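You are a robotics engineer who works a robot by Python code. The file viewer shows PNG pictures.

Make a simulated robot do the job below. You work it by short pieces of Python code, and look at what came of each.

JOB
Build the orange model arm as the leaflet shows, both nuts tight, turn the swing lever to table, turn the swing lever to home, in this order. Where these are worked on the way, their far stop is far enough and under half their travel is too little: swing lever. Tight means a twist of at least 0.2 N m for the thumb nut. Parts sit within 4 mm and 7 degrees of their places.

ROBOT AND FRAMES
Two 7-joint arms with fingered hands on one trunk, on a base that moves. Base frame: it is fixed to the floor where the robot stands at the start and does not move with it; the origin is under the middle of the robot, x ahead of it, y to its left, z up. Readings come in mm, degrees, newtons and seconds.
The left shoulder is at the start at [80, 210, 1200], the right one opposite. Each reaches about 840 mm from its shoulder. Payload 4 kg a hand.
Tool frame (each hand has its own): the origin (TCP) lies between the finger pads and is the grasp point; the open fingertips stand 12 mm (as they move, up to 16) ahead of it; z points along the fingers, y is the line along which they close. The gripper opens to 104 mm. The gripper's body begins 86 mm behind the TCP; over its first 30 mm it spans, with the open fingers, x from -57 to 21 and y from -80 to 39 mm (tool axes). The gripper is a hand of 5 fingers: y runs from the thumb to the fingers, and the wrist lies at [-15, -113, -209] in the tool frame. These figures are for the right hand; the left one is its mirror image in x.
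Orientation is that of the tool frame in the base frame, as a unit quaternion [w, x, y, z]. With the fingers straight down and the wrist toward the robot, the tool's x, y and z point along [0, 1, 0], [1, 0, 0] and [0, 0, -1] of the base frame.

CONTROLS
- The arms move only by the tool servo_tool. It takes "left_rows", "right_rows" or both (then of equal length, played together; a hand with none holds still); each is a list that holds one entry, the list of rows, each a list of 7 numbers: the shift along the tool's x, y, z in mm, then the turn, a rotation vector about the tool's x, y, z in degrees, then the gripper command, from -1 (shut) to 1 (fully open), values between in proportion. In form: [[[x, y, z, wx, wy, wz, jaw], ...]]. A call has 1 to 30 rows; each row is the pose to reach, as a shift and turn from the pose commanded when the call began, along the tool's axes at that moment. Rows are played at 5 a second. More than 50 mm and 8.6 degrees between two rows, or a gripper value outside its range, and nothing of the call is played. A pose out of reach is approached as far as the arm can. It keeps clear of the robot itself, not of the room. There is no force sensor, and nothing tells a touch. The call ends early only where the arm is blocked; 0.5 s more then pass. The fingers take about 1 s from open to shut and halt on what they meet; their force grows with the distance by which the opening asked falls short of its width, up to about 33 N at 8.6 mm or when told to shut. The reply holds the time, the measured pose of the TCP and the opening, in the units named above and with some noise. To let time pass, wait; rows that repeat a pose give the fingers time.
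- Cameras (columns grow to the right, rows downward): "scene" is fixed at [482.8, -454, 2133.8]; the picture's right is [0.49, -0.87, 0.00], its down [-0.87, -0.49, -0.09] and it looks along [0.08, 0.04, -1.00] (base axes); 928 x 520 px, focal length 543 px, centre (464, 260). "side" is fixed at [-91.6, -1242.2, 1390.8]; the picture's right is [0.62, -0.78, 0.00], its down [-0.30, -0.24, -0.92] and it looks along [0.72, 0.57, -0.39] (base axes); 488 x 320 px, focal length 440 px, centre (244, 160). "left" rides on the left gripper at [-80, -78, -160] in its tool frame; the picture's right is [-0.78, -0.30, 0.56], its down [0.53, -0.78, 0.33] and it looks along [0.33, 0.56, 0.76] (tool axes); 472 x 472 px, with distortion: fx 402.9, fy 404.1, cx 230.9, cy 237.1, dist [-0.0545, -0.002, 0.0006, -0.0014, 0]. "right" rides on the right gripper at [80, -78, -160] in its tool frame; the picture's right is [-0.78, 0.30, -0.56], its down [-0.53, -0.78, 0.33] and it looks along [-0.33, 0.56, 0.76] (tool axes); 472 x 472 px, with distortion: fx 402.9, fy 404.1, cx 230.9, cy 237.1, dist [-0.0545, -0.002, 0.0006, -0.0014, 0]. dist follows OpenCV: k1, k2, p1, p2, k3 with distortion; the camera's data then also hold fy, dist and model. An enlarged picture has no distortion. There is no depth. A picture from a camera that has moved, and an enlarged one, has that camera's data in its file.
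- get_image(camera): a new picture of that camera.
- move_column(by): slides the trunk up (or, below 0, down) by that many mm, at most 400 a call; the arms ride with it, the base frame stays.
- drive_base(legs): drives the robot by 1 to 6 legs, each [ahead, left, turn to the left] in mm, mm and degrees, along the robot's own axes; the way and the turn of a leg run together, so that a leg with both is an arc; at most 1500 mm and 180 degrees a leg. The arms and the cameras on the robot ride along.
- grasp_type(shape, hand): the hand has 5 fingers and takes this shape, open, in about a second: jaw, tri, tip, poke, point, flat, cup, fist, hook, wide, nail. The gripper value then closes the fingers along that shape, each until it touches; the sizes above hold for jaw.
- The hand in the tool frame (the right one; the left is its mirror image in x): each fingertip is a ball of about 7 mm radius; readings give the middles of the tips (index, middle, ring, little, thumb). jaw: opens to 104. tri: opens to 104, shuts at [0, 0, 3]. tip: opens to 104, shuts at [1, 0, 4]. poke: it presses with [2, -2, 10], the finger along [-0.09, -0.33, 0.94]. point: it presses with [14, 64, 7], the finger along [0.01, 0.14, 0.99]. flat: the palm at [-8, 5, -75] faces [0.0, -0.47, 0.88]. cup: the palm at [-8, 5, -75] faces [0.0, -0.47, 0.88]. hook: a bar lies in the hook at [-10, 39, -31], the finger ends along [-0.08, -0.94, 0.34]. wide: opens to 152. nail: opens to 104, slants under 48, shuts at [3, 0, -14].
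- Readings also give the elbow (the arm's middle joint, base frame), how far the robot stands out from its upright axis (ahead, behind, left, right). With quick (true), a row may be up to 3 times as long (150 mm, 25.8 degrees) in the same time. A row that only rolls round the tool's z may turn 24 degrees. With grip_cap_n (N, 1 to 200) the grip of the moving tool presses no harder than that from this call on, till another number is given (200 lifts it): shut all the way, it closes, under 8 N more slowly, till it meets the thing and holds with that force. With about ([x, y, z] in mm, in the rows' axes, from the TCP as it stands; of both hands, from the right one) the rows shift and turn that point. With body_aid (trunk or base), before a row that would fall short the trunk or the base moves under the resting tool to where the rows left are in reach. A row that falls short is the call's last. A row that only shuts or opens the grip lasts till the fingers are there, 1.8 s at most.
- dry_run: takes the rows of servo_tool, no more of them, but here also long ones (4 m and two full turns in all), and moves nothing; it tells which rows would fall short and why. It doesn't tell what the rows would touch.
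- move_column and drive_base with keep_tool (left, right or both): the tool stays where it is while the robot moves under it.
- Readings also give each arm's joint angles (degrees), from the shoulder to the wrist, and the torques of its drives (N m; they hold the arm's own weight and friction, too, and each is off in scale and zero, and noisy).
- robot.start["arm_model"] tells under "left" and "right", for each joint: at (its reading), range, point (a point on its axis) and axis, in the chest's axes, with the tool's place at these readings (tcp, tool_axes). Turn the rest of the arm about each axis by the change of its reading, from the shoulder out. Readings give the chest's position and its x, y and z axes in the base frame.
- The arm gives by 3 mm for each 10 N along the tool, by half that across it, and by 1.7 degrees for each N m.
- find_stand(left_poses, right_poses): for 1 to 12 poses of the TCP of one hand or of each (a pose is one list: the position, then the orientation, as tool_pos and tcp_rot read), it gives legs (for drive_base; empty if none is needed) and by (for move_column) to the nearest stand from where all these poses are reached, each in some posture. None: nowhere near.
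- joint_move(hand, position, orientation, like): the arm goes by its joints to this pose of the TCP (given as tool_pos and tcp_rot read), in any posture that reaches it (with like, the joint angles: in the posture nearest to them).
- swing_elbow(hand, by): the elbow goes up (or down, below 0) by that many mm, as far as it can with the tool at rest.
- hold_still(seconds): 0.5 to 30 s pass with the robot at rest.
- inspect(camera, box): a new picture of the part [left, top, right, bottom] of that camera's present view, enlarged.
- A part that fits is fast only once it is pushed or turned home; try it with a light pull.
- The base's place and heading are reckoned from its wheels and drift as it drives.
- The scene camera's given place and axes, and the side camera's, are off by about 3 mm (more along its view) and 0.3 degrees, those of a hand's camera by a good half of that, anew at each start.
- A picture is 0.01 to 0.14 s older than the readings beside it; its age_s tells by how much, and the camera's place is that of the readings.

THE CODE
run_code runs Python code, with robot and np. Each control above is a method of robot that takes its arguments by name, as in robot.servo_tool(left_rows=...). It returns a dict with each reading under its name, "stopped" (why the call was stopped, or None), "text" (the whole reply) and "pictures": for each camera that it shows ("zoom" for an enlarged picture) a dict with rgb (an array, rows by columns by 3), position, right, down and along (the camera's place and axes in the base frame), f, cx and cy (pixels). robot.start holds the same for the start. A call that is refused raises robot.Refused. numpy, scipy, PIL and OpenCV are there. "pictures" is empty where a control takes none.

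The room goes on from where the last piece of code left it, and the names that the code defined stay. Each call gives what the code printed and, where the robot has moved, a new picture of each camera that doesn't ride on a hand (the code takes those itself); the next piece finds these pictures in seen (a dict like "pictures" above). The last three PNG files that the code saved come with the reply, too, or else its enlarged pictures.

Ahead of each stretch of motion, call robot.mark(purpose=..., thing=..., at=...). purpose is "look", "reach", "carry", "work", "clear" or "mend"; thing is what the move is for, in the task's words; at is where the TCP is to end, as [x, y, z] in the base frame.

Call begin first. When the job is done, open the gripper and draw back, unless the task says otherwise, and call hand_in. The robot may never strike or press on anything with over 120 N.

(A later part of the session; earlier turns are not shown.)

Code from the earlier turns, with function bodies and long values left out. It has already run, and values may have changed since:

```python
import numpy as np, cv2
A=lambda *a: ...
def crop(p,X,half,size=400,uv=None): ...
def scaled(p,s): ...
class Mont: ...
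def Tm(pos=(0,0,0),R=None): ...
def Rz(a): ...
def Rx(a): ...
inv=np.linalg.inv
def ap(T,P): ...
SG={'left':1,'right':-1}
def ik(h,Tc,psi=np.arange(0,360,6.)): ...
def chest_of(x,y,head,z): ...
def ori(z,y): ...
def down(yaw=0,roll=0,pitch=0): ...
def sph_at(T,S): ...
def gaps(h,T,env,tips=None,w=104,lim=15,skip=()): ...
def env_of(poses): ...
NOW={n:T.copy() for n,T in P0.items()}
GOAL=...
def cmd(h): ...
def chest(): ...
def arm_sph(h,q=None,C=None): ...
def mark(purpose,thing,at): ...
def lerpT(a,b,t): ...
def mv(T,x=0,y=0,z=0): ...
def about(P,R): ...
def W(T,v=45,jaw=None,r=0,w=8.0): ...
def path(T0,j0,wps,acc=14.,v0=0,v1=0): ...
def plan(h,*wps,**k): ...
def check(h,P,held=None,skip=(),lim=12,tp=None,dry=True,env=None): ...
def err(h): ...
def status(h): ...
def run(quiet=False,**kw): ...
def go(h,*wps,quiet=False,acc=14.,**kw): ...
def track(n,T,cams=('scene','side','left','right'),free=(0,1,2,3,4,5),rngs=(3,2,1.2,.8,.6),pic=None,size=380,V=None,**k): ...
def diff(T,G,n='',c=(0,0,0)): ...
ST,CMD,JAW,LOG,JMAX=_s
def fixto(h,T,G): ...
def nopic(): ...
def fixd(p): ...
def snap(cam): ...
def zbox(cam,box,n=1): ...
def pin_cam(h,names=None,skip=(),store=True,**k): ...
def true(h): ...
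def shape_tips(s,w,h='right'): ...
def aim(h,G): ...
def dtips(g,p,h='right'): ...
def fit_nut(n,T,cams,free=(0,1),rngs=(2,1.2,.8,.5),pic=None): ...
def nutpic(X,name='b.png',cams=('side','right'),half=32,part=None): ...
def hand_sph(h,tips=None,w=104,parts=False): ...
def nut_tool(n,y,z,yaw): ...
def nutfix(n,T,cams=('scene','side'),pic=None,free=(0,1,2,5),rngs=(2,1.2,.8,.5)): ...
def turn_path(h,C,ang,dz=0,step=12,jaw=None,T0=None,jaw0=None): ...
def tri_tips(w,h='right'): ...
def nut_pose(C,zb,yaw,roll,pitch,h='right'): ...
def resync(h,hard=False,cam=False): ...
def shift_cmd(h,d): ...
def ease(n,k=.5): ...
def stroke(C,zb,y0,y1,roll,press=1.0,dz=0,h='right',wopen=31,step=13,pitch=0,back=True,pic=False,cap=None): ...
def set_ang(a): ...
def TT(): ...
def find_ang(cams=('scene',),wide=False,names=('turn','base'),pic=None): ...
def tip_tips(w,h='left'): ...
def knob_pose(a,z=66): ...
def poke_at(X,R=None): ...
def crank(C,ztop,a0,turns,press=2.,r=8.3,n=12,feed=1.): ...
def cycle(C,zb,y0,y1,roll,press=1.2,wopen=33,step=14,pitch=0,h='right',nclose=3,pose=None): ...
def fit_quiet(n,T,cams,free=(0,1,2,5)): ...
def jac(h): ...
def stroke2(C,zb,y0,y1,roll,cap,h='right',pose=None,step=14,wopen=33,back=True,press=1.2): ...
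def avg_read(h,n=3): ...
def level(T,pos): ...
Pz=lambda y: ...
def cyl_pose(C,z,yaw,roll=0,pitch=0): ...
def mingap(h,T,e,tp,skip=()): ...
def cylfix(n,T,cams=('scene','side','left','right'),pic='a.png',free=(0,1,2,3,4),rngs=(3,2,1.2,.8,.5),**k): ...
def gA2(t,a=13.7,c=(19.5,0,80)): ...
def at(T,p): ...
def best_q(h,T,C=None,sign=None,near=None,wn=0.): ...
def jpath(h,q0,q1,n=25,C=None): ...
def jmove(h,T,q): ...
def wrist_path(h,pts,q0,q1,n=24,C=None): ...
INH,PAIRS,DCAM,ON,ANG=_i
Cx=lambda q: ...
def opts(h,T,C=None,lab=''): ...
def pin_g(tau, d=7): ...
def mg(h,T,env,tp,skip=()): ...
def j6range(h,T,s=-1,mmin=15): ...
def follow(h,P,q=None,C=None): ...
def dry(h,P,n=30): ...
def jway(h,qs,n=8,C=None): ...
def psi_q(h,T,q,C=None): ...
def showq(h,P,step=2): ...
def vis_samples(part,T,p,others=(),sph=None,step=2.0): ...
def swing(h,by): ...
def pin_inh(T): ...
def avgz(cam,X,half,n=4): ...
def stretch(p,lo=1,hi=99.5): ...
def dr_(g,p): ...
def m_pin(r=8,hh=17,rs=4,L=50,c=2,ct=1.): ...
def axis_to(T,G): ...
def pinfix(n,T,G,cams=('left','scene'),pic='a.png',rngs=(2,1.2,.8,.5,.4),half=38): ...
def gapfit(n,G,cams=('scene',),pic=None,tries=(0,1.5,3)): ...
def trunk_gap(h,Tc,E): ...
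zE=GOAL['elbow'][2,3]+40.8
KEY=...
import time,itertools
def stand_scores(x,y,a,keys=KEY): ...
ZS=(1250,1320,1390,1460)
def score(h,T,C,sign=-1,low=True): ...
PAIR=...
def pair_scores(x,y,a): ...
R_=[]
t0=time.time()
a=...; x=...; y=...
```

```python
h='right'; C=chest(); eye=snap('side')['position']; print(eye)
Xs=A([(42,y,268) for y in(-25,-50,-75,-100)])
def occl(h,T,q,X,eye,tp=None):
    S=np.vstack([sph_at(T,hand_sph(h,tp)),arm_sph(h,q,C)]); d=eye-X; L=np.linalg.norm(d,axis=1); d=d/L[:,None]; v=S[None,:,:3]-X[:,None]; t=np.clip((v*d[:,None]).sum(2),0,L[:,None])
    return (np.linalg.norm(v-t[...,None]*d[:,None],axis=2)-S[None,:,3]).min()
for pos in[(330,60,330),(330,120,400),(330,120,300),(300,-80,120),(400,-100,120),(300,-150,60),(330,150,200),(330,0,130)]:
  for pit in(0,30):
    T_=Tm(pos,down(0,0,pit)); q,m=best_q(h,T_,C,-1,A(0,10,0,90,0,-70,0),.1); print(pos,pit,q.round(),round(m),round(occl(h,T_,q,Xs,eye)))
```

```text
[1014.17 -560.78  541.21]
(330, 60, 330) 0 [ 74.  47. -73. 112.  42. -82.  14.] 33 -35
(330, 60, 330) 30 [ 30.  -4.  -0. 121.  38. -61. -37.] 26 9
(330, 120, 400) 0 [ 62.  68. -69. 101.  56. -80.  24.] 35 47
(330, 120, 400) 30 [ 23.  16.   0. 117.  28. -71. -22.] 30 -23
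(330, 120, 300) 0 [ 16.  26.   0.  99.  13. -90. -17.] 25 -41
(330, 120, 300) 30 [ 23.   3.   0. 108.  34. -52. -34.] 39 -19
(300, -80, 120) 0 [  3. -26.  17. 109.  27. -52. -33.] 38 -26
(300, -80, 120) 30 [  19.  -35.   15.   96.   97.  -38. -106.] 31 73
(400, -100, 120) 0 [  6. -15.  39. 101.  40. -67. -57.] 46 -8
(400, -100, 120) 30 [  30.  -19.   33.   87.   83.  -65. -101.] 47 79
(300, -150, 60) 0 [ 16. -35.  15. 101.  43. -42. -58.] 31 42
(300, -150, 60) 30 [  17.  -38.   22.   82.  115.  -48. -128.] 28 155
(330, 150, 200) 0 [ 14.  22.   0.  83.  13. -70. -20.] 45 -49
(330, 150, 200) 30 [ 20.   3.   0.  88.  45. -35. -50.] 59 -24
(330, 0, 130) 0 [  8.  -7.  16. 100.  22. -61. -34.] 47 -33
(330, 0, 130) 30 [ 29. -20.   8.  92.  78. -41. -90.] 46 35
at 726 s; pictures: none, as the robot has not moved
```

```python
c=cmd(h); Ta=mv(c,0,0,3.5); Tb=mv(Ta@Tm((0,0,-42)),z=3); Tb2=mv(about(Tb[:3,3],Rz(12))@Tb,95,-30,-12)
PR=path(Ta,76,[W(Tb,v=22,r=15),W(Tb2,v=40)])
check(h,PR,tp=lambda j:tri_tips(j,h),dry=False,lim=20); print(dry(h,PR)); qa=follow(h,PR)[-1][0]; print(qa.round())
RPARK=Tm((340,-50,140),down(0,0,30)); qp,m=best_q(h,RPARK,C,-1,A(25,-22,15,92,80,-45,-95),.2); print(qp.round(),m,occl(h,RPARK,qp,Xs,eye))
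for q_ in(qa,psi_q(h,Tb2,A(-20,5,-50,90,100,110,10))):
    JP=jpath(h,q_,qp,14); print(q_.round(),[p[0][:3,3].round() for p in JP[::2]]); env=env_of(NOW)
    print([min((v[0],k) for k,v in gaps(h,T_,env,tri_tips(76,h),lim=500).items()) for T_,j in JP[::2]])
nopic()
```

```text
right 7 rows; margin -2 end q [-34. -30. -27.  91.  72.  85.  29.] gaps {'A2/tip': (19.0, 1), 'elbow/f0': (6.3, 1), 'elbow/tip': (17.7, 2)}
every row is in reach
[-34. -30. -27.  91.  72.  85.  29.]
[ 22. -27.  19.  97.  85. -45. -93.] 39.32293231198244 44.82838335441754
[-34. -30. -27.  91.  72.  85.  29.] [array([137., -81., 258.]), array([153., -28., 216.]), array([181.,   5., 179.]), array([217.,  20., 151.]), array([256.,  17., 134.]), array([294.,  -1., 129.]), array([327., -30., 134.])]
[(54.7, 'elbow'), (33.3, 'elbow'), (65.1, 'elbow'), (67.9, 'elbow'), (72.4, 'elbow'), (97.6, 'jawL'), (90.4, 'jawL')]
[-42. -28. -24.  91.  77.  89.  28.] [array([137., -81., 258.]), array([150., -26., 219.]), array([177.,  10., 183.]), array([214.,  26., 156.]), array([254.,  24., 139.]), array([293.,   4., 133.]), array([327., -28., 136.])]
[(54.7, 'elbow'), (31.0, 'elbow'), (61.8, 'elbow'), (64.1, 'elbow'), (70.7, 'elbow'), (100.8, 'jawL'), (91.6, 'jawL')]
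at 726 s; pictures: scene, side, n.png
```

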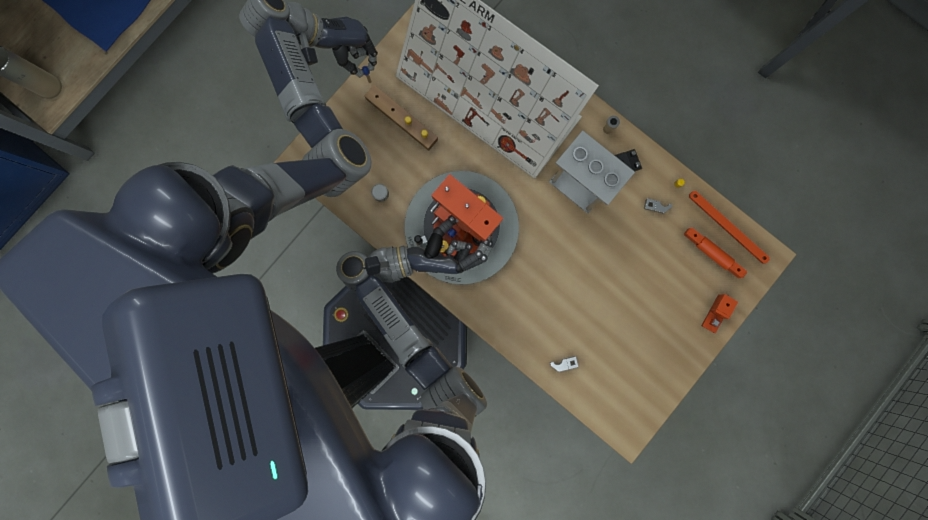

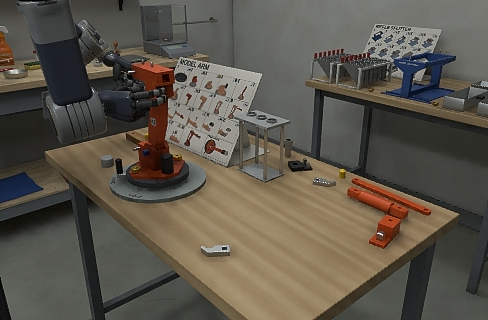

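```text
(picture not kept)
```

```python
Tb2=mv(about(Tb[:3,3],Rz(8))@Tb,140,-20,-25)
PR=path(Ta,76,[W(Tb,v=22,r=15),W(Tb2,v=42)]); print(dry(h,PR))
mark('clear','elbow housing',Tb2)
run(True,right=[(lerpT(c,Ta,.6),0),(Ta,40),(Ta,58),(Ta,72),(Ta,76)]+PR); status(h)
del INH['elbow']
q_=A(ST['right_joint angles']); JP=jpath(h,q_,qp,14); print([p[0][:3,3].round() for p in JP[::2]]); env=env_of(NOW)
print([min((v[0],k) for k,v in gaps(h,T_,env,tri_tips(76,h),lim=500).items()) for T_,j in JP[::2]])
find_ang(('scene','side'))
Te=track('elbow',NOW['elbow'],('side','scene'),pic='a.png',size=480); diff(Te,NOW['elbow'],'elbow')
```

```text
every row is in reach
right t 730.6 at [181.59 -69.86 245.55] off [0.09 1.81 0.38] [-0.16 -0.08  0.28] w 75.0 q [-73. -27.  -6.  90.  92. 101.  30.]
[array([180., -72., 247.]), array([184., -20., 212.]), array([203.,  16., 182.]), array([232.,  34., 161.]), array([267.,  32., 146.]), array([302.,  11., 139.]), array([332., -25., 139.])]
[(49.2, 'elbow'), (56.7, 'elbow'), (70.4, 'elbow'), (56.2, 'elbow'), (83.0, 'elbow'), (103.0, 'jawL'), (94.2, 'jawL')]
turntable at 0.13
elbow ['side', 'scene'] fit: n [839, 688] med 0.19 in 0.75 moved [-0.97  0.2  -0.33 -0.22 -1.21 -0.3 ] sd [0.07 0.04 0.05 0.07 0.05 0.06] 
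elbow off [-0.38 -0.04  0.22] turn [-0.22 -1.21 -0.3 ]
at 731 s; pictures: scene, side, a.png
```

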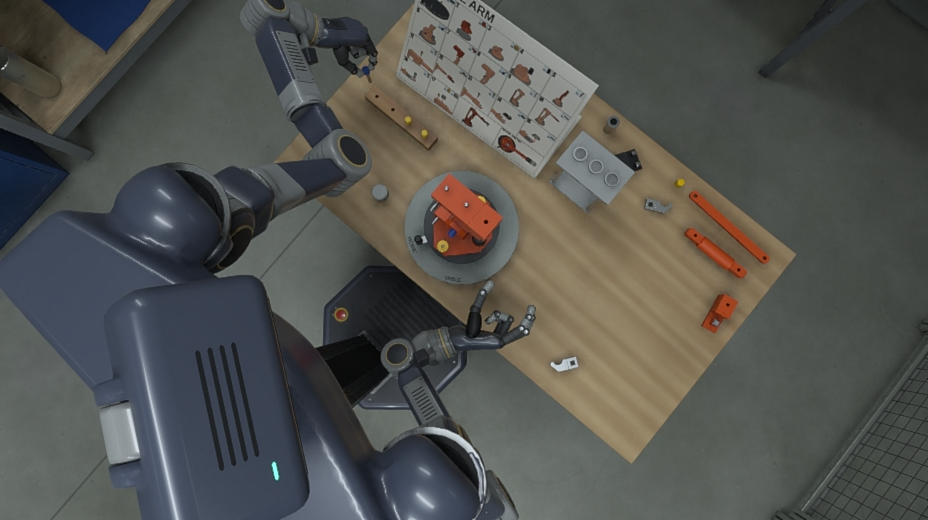

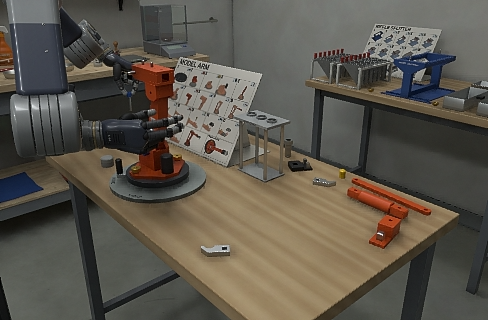

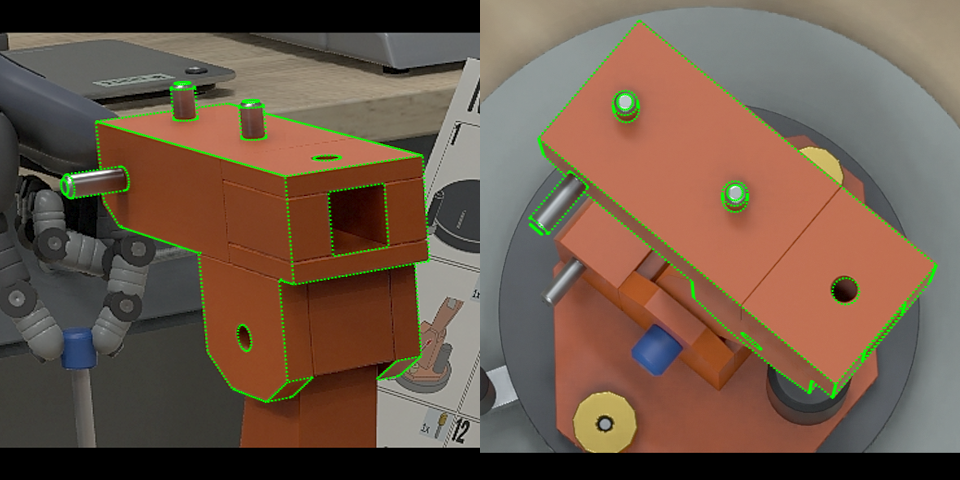

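```python
NOW['elbow']=Te; ON['elbow']=Te.copy()
mark('clear','elbow housing',RPARK)
jmove('right',RPARK,qp); resync('right',hard=True)
h='left'
GB=Te@Tm((0,-25.2-16,0),Rx(90)); GOAL['blue1']=GB; print(GB[:3,3])
c=cmd(h)
for ro in(-125,-140):
    PUh=GB@Tm((0,0,50+14),Rz(ro))@inv(INH['blue1'])
    for via,f in(((-160,-40,260),.55),((-170,-20,250),.4)):
        PL=plan(h,W(at(lerpT(c,PUh,f),via),r=120),W(mv(PUh,-45,-10,4),r=30),W(PUh,v=15))
        check(h,PL,held=('blue1',INH['blue1']),dry=False,lim=30); print('  ',dry(h,PL))
showq(h,PL,3); nopic()
```

```text
joint move None [ 22. -28.  19.  98.  84. -45. -93.] t 735.1
  off [ 0.02 -0.54  0.28] [-0.28  0.09  0.1 ]
[ 41.74 -41.03 267.84]
left 21 rows; margin 9 end q [-10. -33. -54. 118. -64. -54. -62.] gaps {'elbow/palm': (23.9, 11), 'elbow/held': (14.0, 20), 'A2/held': (24.7, 20)}
   every row is in reach
left 21 rows; margin 10 end q [-38. -20. -40. 118. -58. -70. -52.] gaps {'elbow/palm': (23.3, 10), 'elbow/f3': (21.9, 11), 'elbow/f2': (26.1, 12), 'elbow/held': (14.0, 20), 'A2/held': (24.7, 20)}
   every row is in reach
left 22 rows; margin 9 end q [-45.  -7. -40. 113. -53. -90. -61.] gaps {'elbow/palm': (25.3, 13), 'elbow/f3': (23.1, 12), 'elbow/held': (14.0, 21), 'A2/held': (24.7, 21)}
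   every row is in reach
left 22 rows; margin 11 end q [-45.  -7. -40. 113. -53. -90. -61.] gaps {'elbow/f1': (20.2, 10), 'elbow/palm': (9.2, 11), 'elbow/f3': (15.9, 13), 'elbow/held': (14.0, 21), 'A2/held': (24.7, 21)}
   every row is in reach
   [-350.  108.  173.] [ 12  36  60  70  10 -99 -72] 16
   [-285.   62.  201.] [ -7  15  56  97  26 -99 -70] 16
   [-212.   11.  230.] [-20 -11  41 121  32 -85 -62] 26
   [-151.  -28.  249.] [-28 -26  19 134  12 -72 -56] 13
   [-100.  -59.  259.] [-37 -29  -4 136 -21 -71 -50] 11
   [-53. -85. 265.] [-42 -26 -23 130 -45 -77 -52] 17
   [   1. -108.  271.] [-51 -16 -32 120 -55 -87 -60] 27
   [  42. -103.  268.] [-45  -7 -40 113 -53 -90 -61] 25
at 735 s; pictures: scene, side, n.png
```

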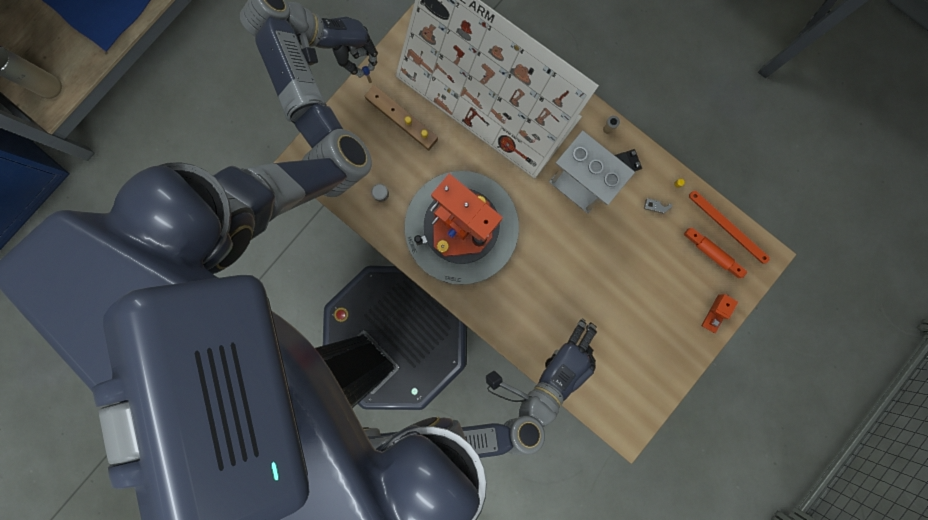

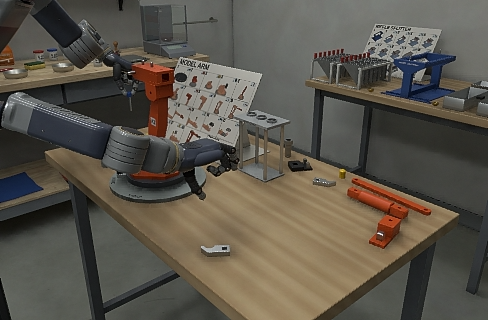

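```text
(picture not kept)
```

```python
PUh=GB@Tm((0,0,50+14),Rz(-125))@inv(INH['blue1'])
PL=plan(h,W(at(lerpT(c,PUh,.58),(-160,-52,215)),r=120),W(mv(PUh,-45,-10,-8),r=30),W(PUh,v=15))
check(h,PL,held=('blue1',INH['blue1']),dry=False,lim=40); t=dry(h,PL); print(t); assert 'every row' in t
mark('carry','blue pin',PUh); run(left=PL)
pin_cam(h,store=True); resync(h,cam=True)
T=true(h)@INH['blue1']
Tp=pinfix('blue1',about(ap(T,(0,0,-5)),Rx(-2))@T,GB,('left','scene','side'),rngs=(4,3,2,1.2,.8,.5,.4))
```

```text
left 21 rows; margin 15 end q [ -3. -40. -56. 118. -66. -47. -66.] gaps {'elbow/palm': (30.1, 11), 'elbow/f3': (39.2, 13), 'elbow/held': (14.0, 20), 'A2/held': (24.7, 20)}
every row is in reach
left t 740.6 at [  39.7  -104.03  269.31] off [-2.28 -1.41  1.12] [ 0.17 -0.19 -0.2 ] w 14.5 q [  6. -50. -54. 119. -68. -35. -73.]
left sees ['tube', 'link', 'wrist', 'grip', 'base', 'A2', 'jawR', 'turn', 'elbow'] n 2975 med 0.18 in 0.77 delta [ 0.35 -1.29 -0.67 -0.05  0.02 -0.08] sd [0.18 0.3  0.14 0.03 0.02 0.02]
  used [ 0.32 -0.92 -0.48 -0.04  0.02 -0.07] hand shift [ 0.03 -0.53 -0.21]
fit: n [59, 143, 141] med 0.14 in 0.84 moved [-1.11  1.7  -1.42 -1.56  0.07] sd [0.09 0.1  0.11 0.24 0.22] 
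  tip off [ -1.16 -64.54  -0.52] head off [ -0.03 -64.53   0.56] togo 64.5
at 741 s; pictures: scene, side, a.png
```

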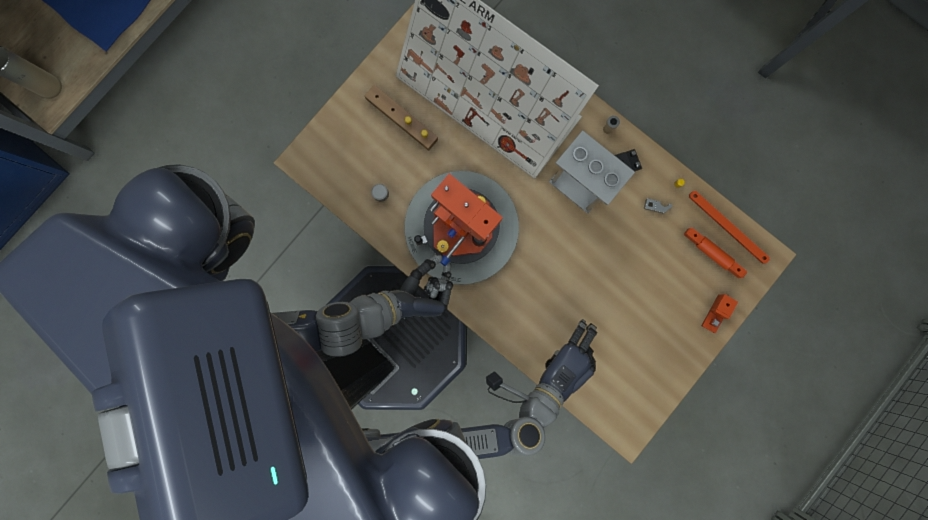

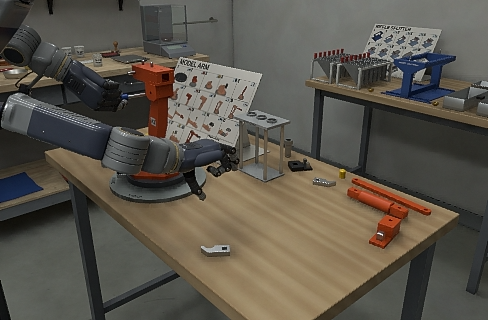

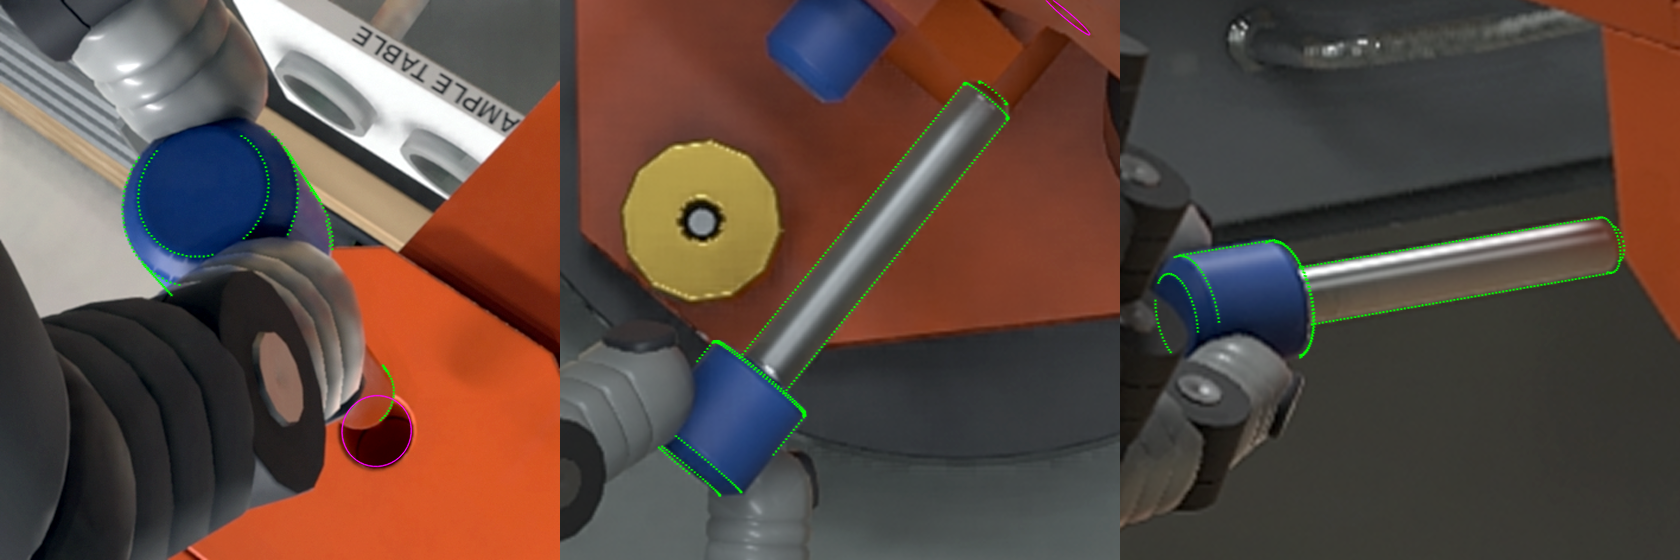

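```python
G=axis_to(Tp,GB)@Tm((0,0,50+3)); tgt=fixto(h,Tp,G)
mark('work','blue pin',fixto(h,Tp,axis_to(Tp,GB)))
go(h,W(tgt,v=5,w=1),acc=3)
pin_cam(h,store=False); Tp=pinfix('blue1',G,GB,('left','scene','side'))
```

```text
left t 742.0 at [ 40.16 -91.75 267.51] off [ 0.52  1.23 -0.91] [0.13 0.17 0.01] w 14.5 q [  6. -48. -53. 118. -65. -35. -76.]
left sees ['tube', 'link', 'wrist', 'grip', 'A2', 'base', 'elbow', 'jawR', 'turn'] n 2972 med 0.17 in 0.78 delta [-0.38 -0.33  0.61 -0.04  0.07  0.  ] sd [0.18 0.27 0.1  0.03 0.02 0.02]
  used [-0.36 -0.29  0.56 -0.03  0.07 -0.  ] hand shift [-0.14 -0.19  0.92]
fit: n [58, 134, 142] med 0.13 in 0.83 moved [ 0.23  1.9   0.51  0.16 -0.37] sd [0.09 0.09 0.1  0.21 0.23] 
  tip off [  1.15 -53.51  -1.49] head off [  1.24 -53.51  -1.04] togo 53.5
at 742 s; pictures: scene, side, a.png
```

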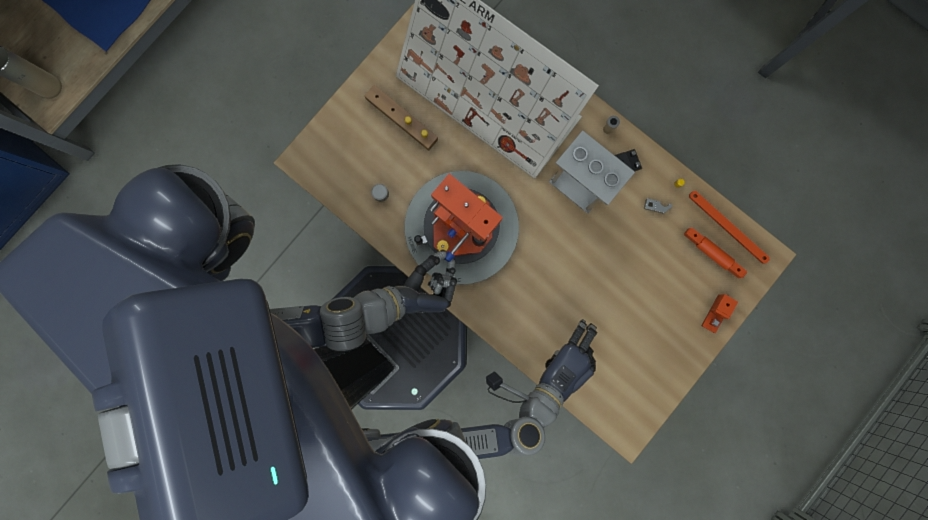

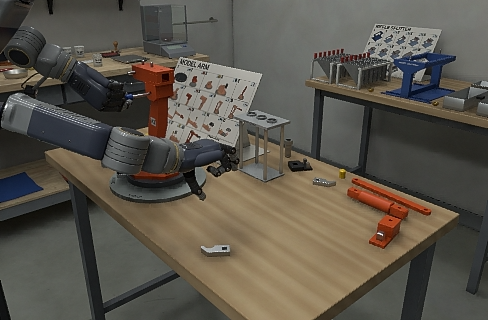

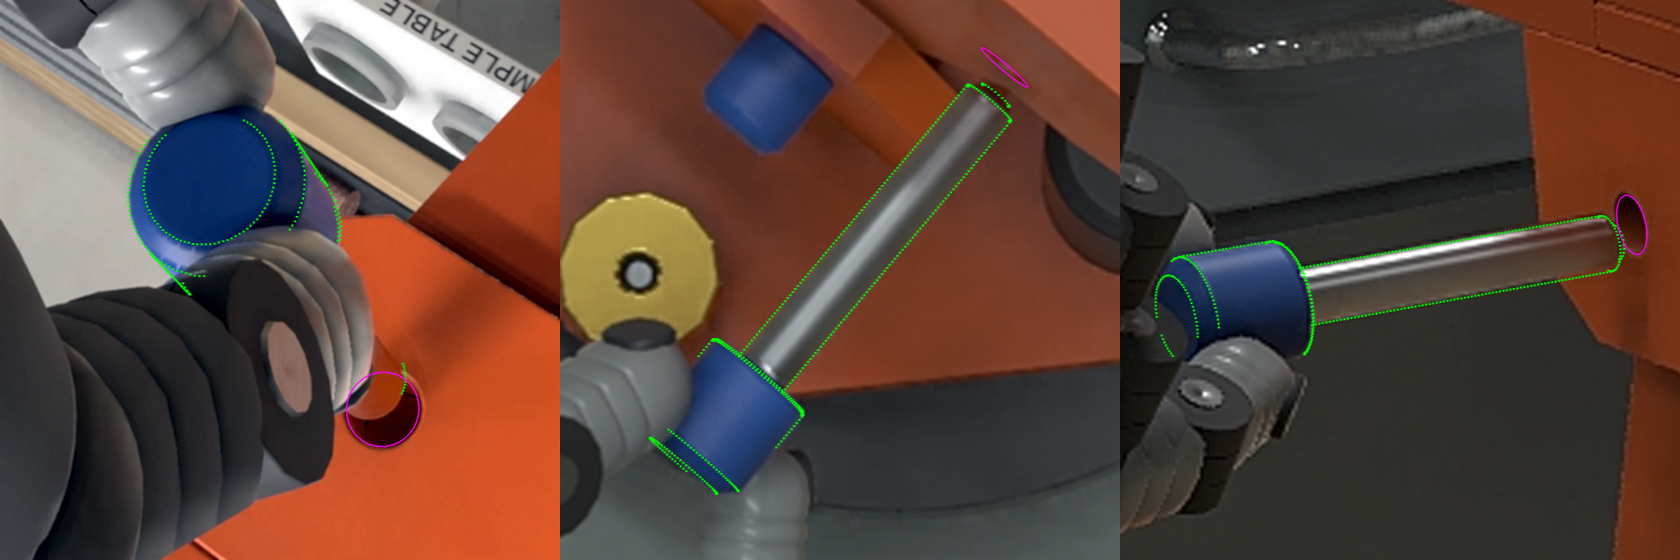

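```python
c=cmd(h); go(h,W(mv(c,-.7,1.5,1.0),v=2,r=1),W(mv(c,-.7,8.5,1.0),v=3),acc=3)
pin_cam(h,store=False); Tp=pinfix('blue1',mv(Tp,-.7,8,1),GB,('left','scene','side')); print(ST['left_joint torques']); find_ang(('scene',))
```

```text
left t 743.1 at [ 41.27 -84.94 267.42] off [ 2.34 -0.47 -2.01] [0.13 0.17 0.01] w 14.9 q [  6. -46. -53. 118. -62. -36. -78.]
left sees ['tube', 'link', 'wrist', 'grip', 'A2', 'base', 'elbow', 'jawR', 'turn'] n 2966 med 0.17 in 0.79 delta [ 0.25 -0.7  -0.5  -0.05  0.02 -0.01] sd [0.18 0.28 0.13 0.03 0.02 0.02]
  used [ 0.28 -0.64 -0.52 -0.05  0.02 -0.02] hand shift [ 0.27 -0.41 -0.22]
fit: n [51, 114, 112] med 0.11 in 0.82 moved [ 0.29 -0.45 -0.6  -0.1   0.03] sd [0.09 0.1  0.14 0.28 0.24] 
  tip off [ -0.13 -44.91  -0.41] head off [  0.03 -44.91  -0.06] togo 44.9
[-0.62, -4.19, -2.56, 5.9, -0.17, 1.13, -0.04]
turntable at 0.06
at 743 s; pictures: scene, side, a.png
```

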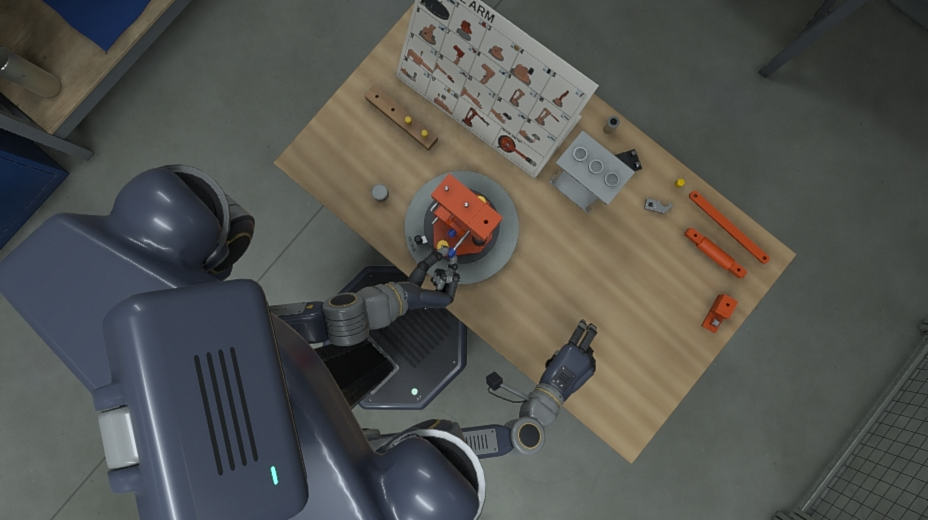

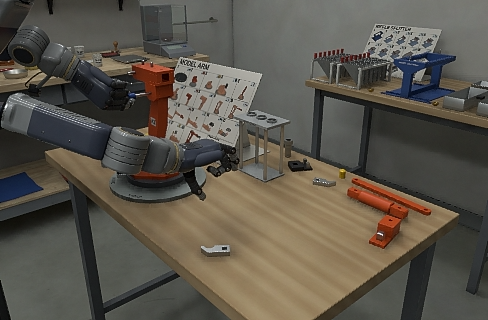

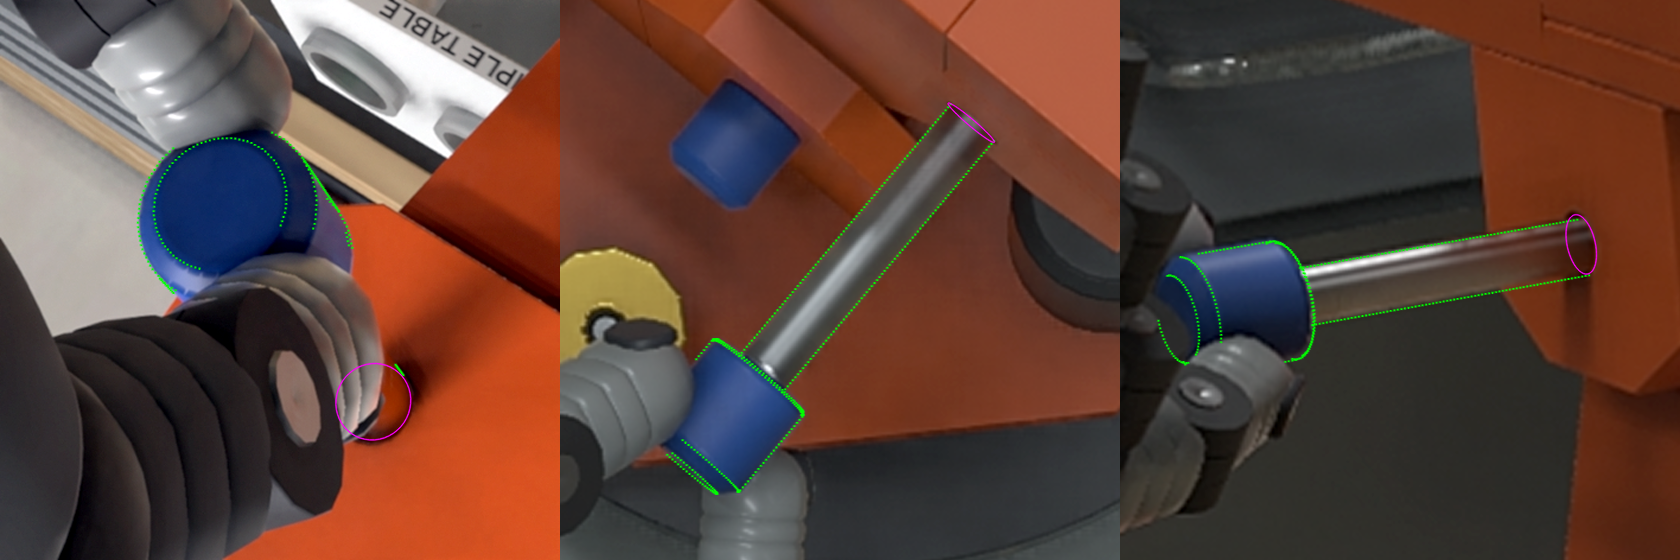

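```python
c=cmd(h); go(h,W(mv(c,0,14,0),v=4),acc=3)
pin_cam(h,store=False); Tp=pinfix('blue1',mv(Tp,0,14,0),GB,('left','scene','side'),pic=None); print(ST['left_joint torques']); a=find_ang(('scene',))
togo=(Tp[:3,3]-GB[:3,3])@GB[:3,2]
if togo<33 and a<.6:
    c=cmd(h); go(h,W(mv(c,0,togo-1,0),v=5),acc=3)
    pin_cam(h,store=False); Tp=pinfix('blue1',axis_to(Tp,GB)@Tm((0,0,1.5)),GB,('left','scene','side')); print(ST['left_joint torques']); a=find_ang(('scene',))
```

```text
left t 744.6 at [ 39.66 -69.69 268.33] off [ 0.73  0.78 -1.1 ] [0.13 0.17 0.01] w 14.8 q [  7. -42. -53. 119. -57. -38. -81.]
left sees ['tube', 'link', 'wrist', 'grip', 'A2', 'base', 'elbow', 'jawR', 'turn'] n 2870 med 0.18 in 0.75 delta [ 0.03  0.17  0.06 -0.07  0.03 -0.06] sd [0.19 0.27 0.17 0.03 0.02 0.02]
  used [ 0.03  0.12  0.03 -0.05  0.04 -0.05] hand shift [-0.08  0.47  0.36]
fit: n [47, 100, 89] med 0.14 in 0.85 moved [ 0.08 -1.04  0.1   0.48 -0.69] sd [0.11 0.1  0.15 0.37 0.41] 
  tip off [ -1.04 -31.02  -0.57] head off [ -0.88 -31.01   0.76] togo 31.0
[-0.42, -3.84, -2.38, 6.43, -0.13, 1.0, -0.04]
turntable at 0.05
left t 746.5 at [ 40.05 -39.55 269.24] off [ 1.12  0.91 -0.18] [0.04 0.19 0.03] w 14.8 q [  9. -35. -53. 118. -48. -42. -86.]
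left sees ['tube', 'link', 'wrist', 'A2', 'elbow', 'jawR', 'base', 'grip', 'motor'] n 2578 med 0.17 in 0.76 delta [ 0.31  0.25 -0.85  0.04  0.03 -0.09] sd [0.2  0.26 0.16 0.03 0.03 0.02]
  used [ 0.2   0.08 -0.73  0.03  0.03 -0.08] hand shift [ 0.01  0.25 -0.73]
fit: n [48, 49, 49] med 0.09 in 0.84 moved [ 0.21 -2.2  -0.48 -1.44 -2.12] sd [0.28 0.43 0.11 1.58 1.03] 
  tip off [-3.86 -1.05  0.33] head off [-1.1 -1.   1.4] togo 1.1
[-0.33, -2.74, -1.98, 6.81, -0.23, 1.23, -0.06]
turntable at 0.05
at 747 s; pictures: scene, side, a.png
```

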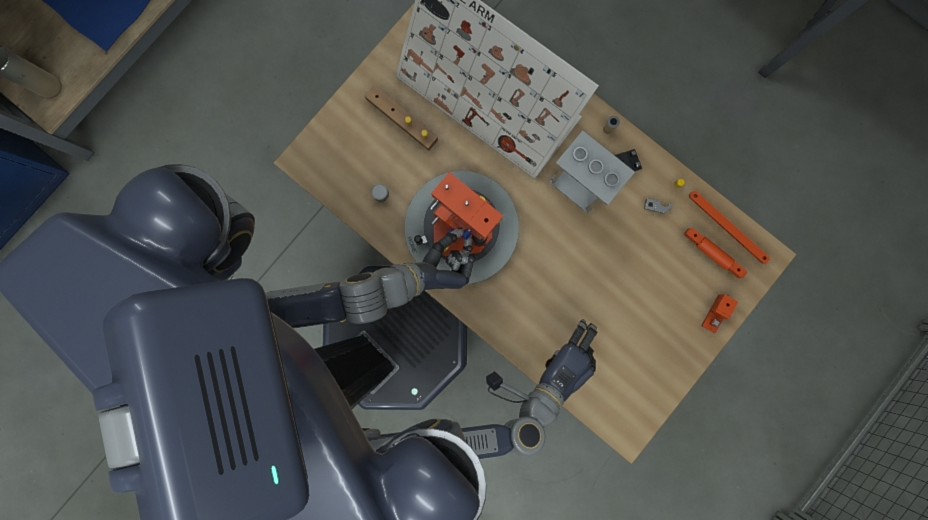

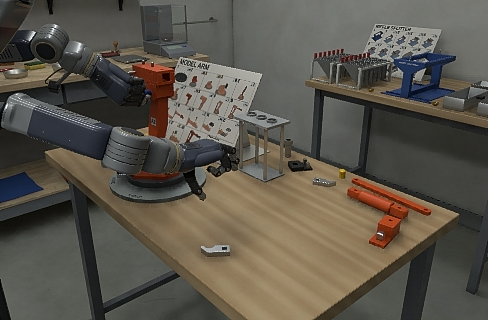

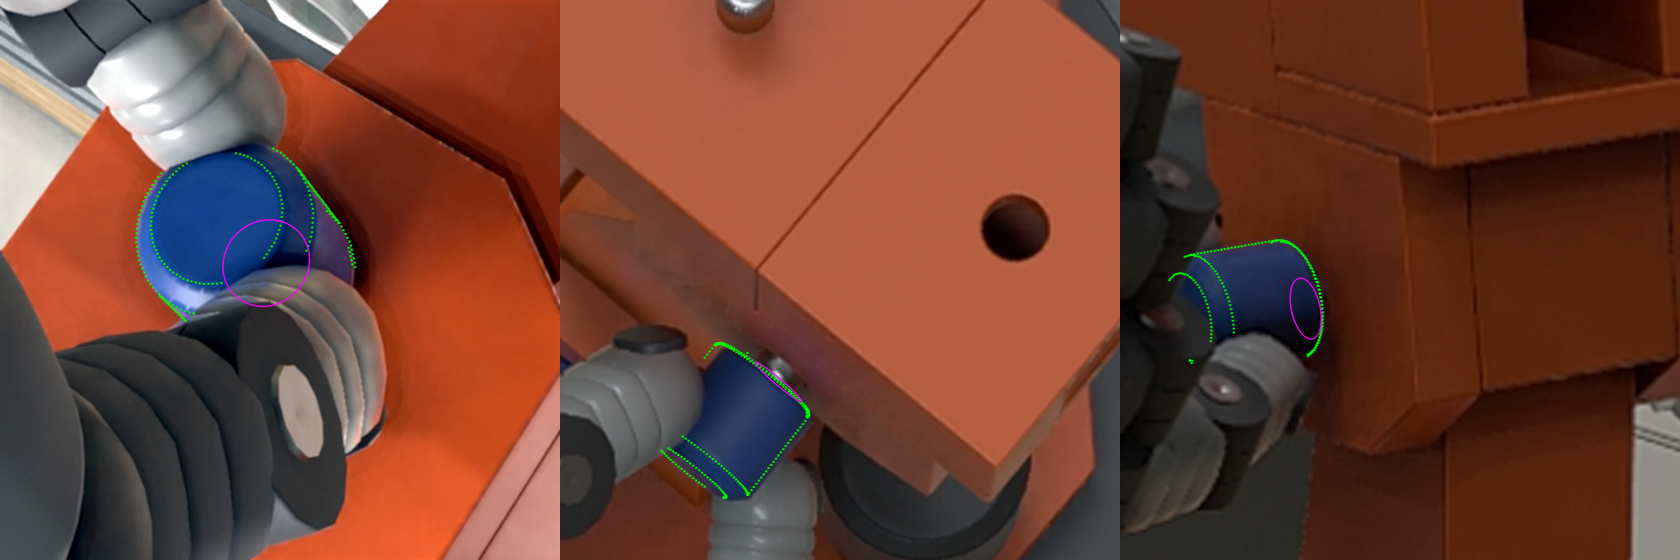

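```python
def elb():
    T=track('elbow',NOW['elbow'],('side','scene'),rngs=(4,3,2,1.2,.8,.6)); diff(T,ON['elbow'],'elbow'); NOW['elbow']=T; return T@Tm((0,-41.2,0),Rx(90))
GB2=elb(); gapfit('blue1',GB2,('scene','side'))
c=cmd(h); go(h,W(mv(c,.6,6,-.7),v=2),acc=2); print(ST['left_joint torques'])
find_ang(('scene',)); GB2=elb(); t,V=gapfit('blue1',GB2,('scene','side'))
Mont([crop(p,ap(GB2,(0,0,-12)),25,450) for p in V],2,'a.png',gamma=.7)
```

```text
elbow ['side', 'scene'] fit: n [711, 712] med 0.20 in 0.74 moved [-1.13  2.19  0.25 -0.69 -0.39  0.1 ] sd [0.07 0.05 0.05 0.08 0.06 0.06] 
elbow off [-0.97  1.97  0.34] turn [-0.69 -0.39  0.15]
  gap 3.0
left t 747.8 at [ 40.35 -36.65 267.84] off [ 0.81 -2.19 -0.88] [ 0.16  0.27 -0.1 ] w 14.7 q [  9. -34. -53. 118. -47. -42. -86.]
[0.76, -1.69, -1.72, 7.06, -0.62, 1.44, -0.05]
turntable at 0.07
elbow ['side', 'scene'] fit: n [694, 702] med 0.20 in 0.77 moved [-0.44  2.84  0.18 -0.58 -0.14  0.1 ] sd [0.07 0.05 0.05 0.08 0.06 0.06] 
elbow off [-0.39  2.68  0.16] turn [-0.58 -0.14  0.16]
  gap 0.1
at 748 s; pictures: scene, side, a.png
```

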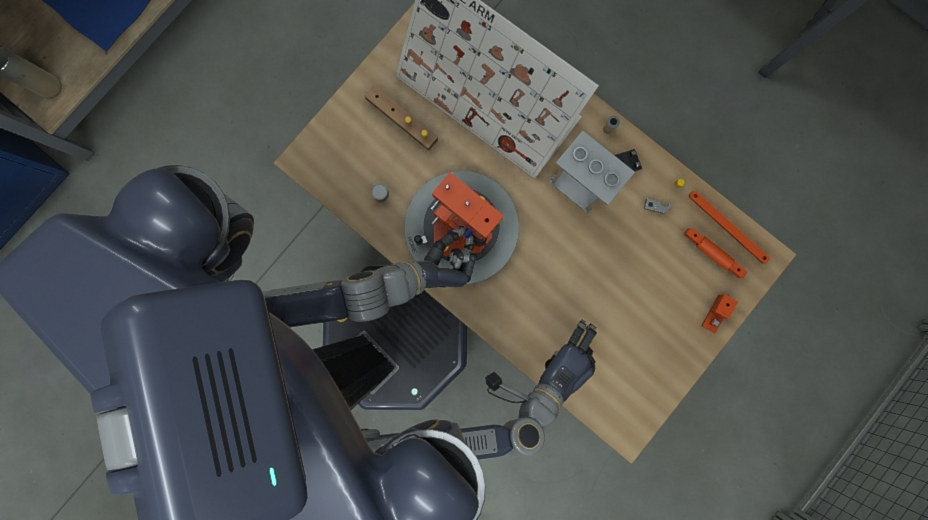

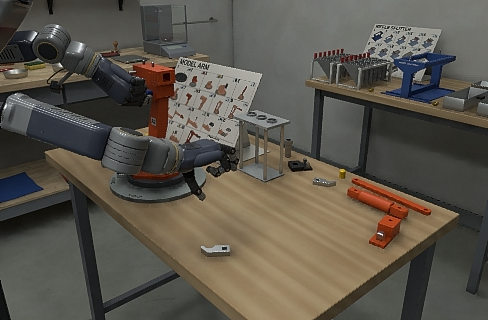

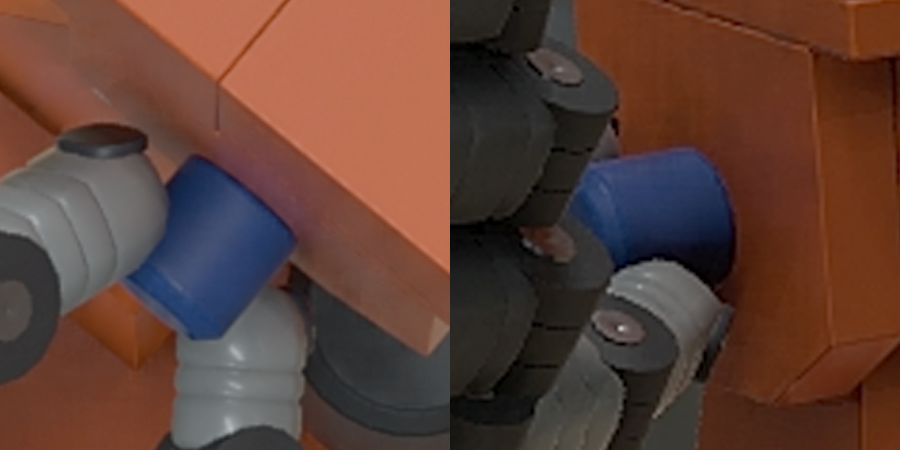

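```python
c=mv(cmd(h),0,-1.5,0); b=mv(c,-3,-30,4)
LTRAV=Tm((-320,-125,310),down(-25,0,35)); print(best_q(h,LTRAV,None,-1)[0].round())
NOW['blue1']=axis_to(Tp,GB2); del INH['blue1']
PL=path(c,30,[W(b,v=18,r=15),W(at(lerpT(b,LTRAV,.35),(-90,-100,265)),r=100),W(LTRAV,jaw=70)])
check(h,PL,tp=lambda j:tip_tips(j,h),dry=False,lim=35); t=dry(h,PL); print(t); showq(h,PL,3); assert 'every row' in t
mark('clear','blue pin',LTRAV)
run(left=[(c,14),(c,24),(c,30)]+PL)
find_ang(('scene',)); GB2=elb(); t,V=gapfit('blue1',GB2,('scene','side')); t1,V1=gapfit('blue2',GOAL['blue2'],('scene',))
Mont([crop(p,ap(GB2,(0,0,-12)),25,400) for p in V]+[crop(V1[0],ap(GOAL['blue2'],(0,0,-12)),25,400)],3,'a.png',gamma=.7)
```

```text
[  8. -39.  67. 114. 107. -87. -83.]
left 18 rows; margin -3 end q [  5. -44.  66. 114. 110. -82. -85.] gaps {'A2/tip': (17.1, 0), 'elbow/tip': (9.2, 0), 'blue1/tip': (4.4, 0)}
left hand would fall short: row 9, 10, 11, 12, 13, 14, 15, 16, 17, 18 (row 9: joint 2 at its end (1 is at the shoulder); short by 17.0 mm and 5.0 degrees; another posture of the arm reaches the last pose; with body_aid the robot looks for a place from which the rows are in reach)
   [ 39. -42. 270.] [ 13 -38 -55 118 -47 -40 -89] 28
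   [-10. -78. 270.] [  13  -58  -39  126  -24  -20 -106] 8
   [-83. -96. 269.] [   3  -65  -14  134   43  -17 -135] 1
   [-156. -107.  278.] [  16  -67   14  134   89  -46 -146] -1
   [-228. -115.  292.] [  18  -56   38  128  101  -69 -119] 10
   [-300. -123.  306.] [ 10 -44  60 118 108 -81 -91] 22
Traceback (most recent call last):
  File "code177", line 5, in <module>
    check(h,PL,tp=lambda j:tip_tips(j,h),dry=False,lim=35); t=dry(h,PL); print(t); showq(h,PL,3); assert 'every row' in t
                                                                                                         ^^^^^^^^^^^^^^^^
AssertionError
at 748 s; pictures: scene, side
```

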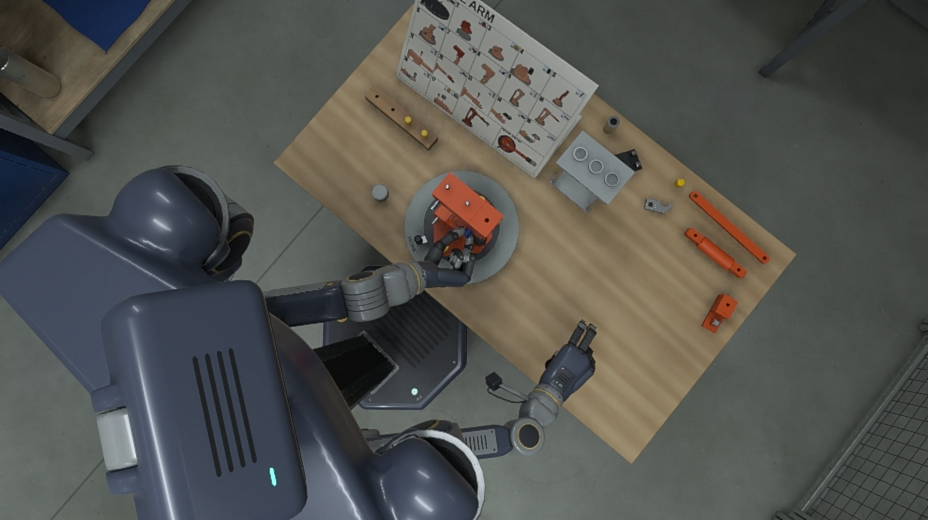

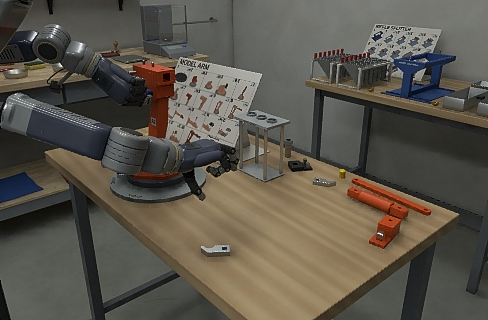

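```python
LTRAV=Tm((-380,-10,280),down(-15,0,10)); print(best_q(h,LTRAV,None,-1)[0].round())
PL=path(c,30,[W(b,v=18,r=15),W(at(lerpT(b,LTRAV,.12),(-40,-100,250)),r=50),W(at(lerpT(b,LTRAV,.45),(-170,-55,220)),r=100),W(LTRAV,jaw=50)])
check(h,PL,tp=lambda j:tip_tips(j,h),dry=False,lim=35); t=dry(h,PL); print(t); showq(h,PL,3); assert 'every row' in t
mark('clear','blue pin',LTRAV)
run(left=[(c,14),(c,24),(c,30)]+PL)
find_ang(('scene',)); GB2=elb(); t,V=gapfit('blue1',GB2,('scene','side')); t1,V1=gapfit('blue2',GOAL['blue2'],('scene',))
Mont([crop(p,ap(GB2,(0,0,-12)),25,400) for p in V]+[crop(V1[0],ap(GOAL['blue2'],(0,0,-12)),25,400)],3,'a.png',gamma=.7)
```

```text
[-45. -27.  97. 113.  63. -80. -45.]
left 19 rows; margin 12 end q [-45. -47.  83. 113.  74. -62. -37.] gaps {'A2/tip': (17.3, 0), 'elbow/tip': (9.4, 0), 'blue1/tip': (4.4, 0)}
every row is in reach
   [ 39. -42. 270.] [  8 -33 -53 118 -48 -43 -84] 29
   [-23. -90. 255.] [ -6 -49 -37 124 -56 -31 -65] 17
   [-108.  -77.  234.] [-12 -54 -14 129 -30 -22 -57] 12
   [-184.  -54.  231.] [-16 -53  11 131  16 -25 -68] 13
   [-260.  -36.  246.] [-22 -49  38 129  49 -40 -64] 17
   [-335.  -20.  267.] [-35 -45  68 121  67 -55 -48] 21
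   [-380.  -10.  280.] [-45 -47  83 113  74 -62 -37] 19
left t 753.6 at [-378.56  -10.29  279.41] off [ 1.44 -0.29 -0.59] [ 0.01  0.1  -0.01] w 48.9 q [-45. -51.  81. 113.  77. -58. -36.]
turntable at 0.11
elbow ['side', 'scene'] fit: n [808, 658] med 0.19 in 0.74 moved [ 0.   -0.12 -0.    0.03 -0.   -0.03] sd [0.07 0.05 0.05 0.08 0.06 0.06] 
elbow off [ 0.01 -0.05  0.  ] turn [ 0.03 -0.    0.08]
  gap 0.4
  gap 0.2
at 754 s; pictures: scene, side, a.png
```

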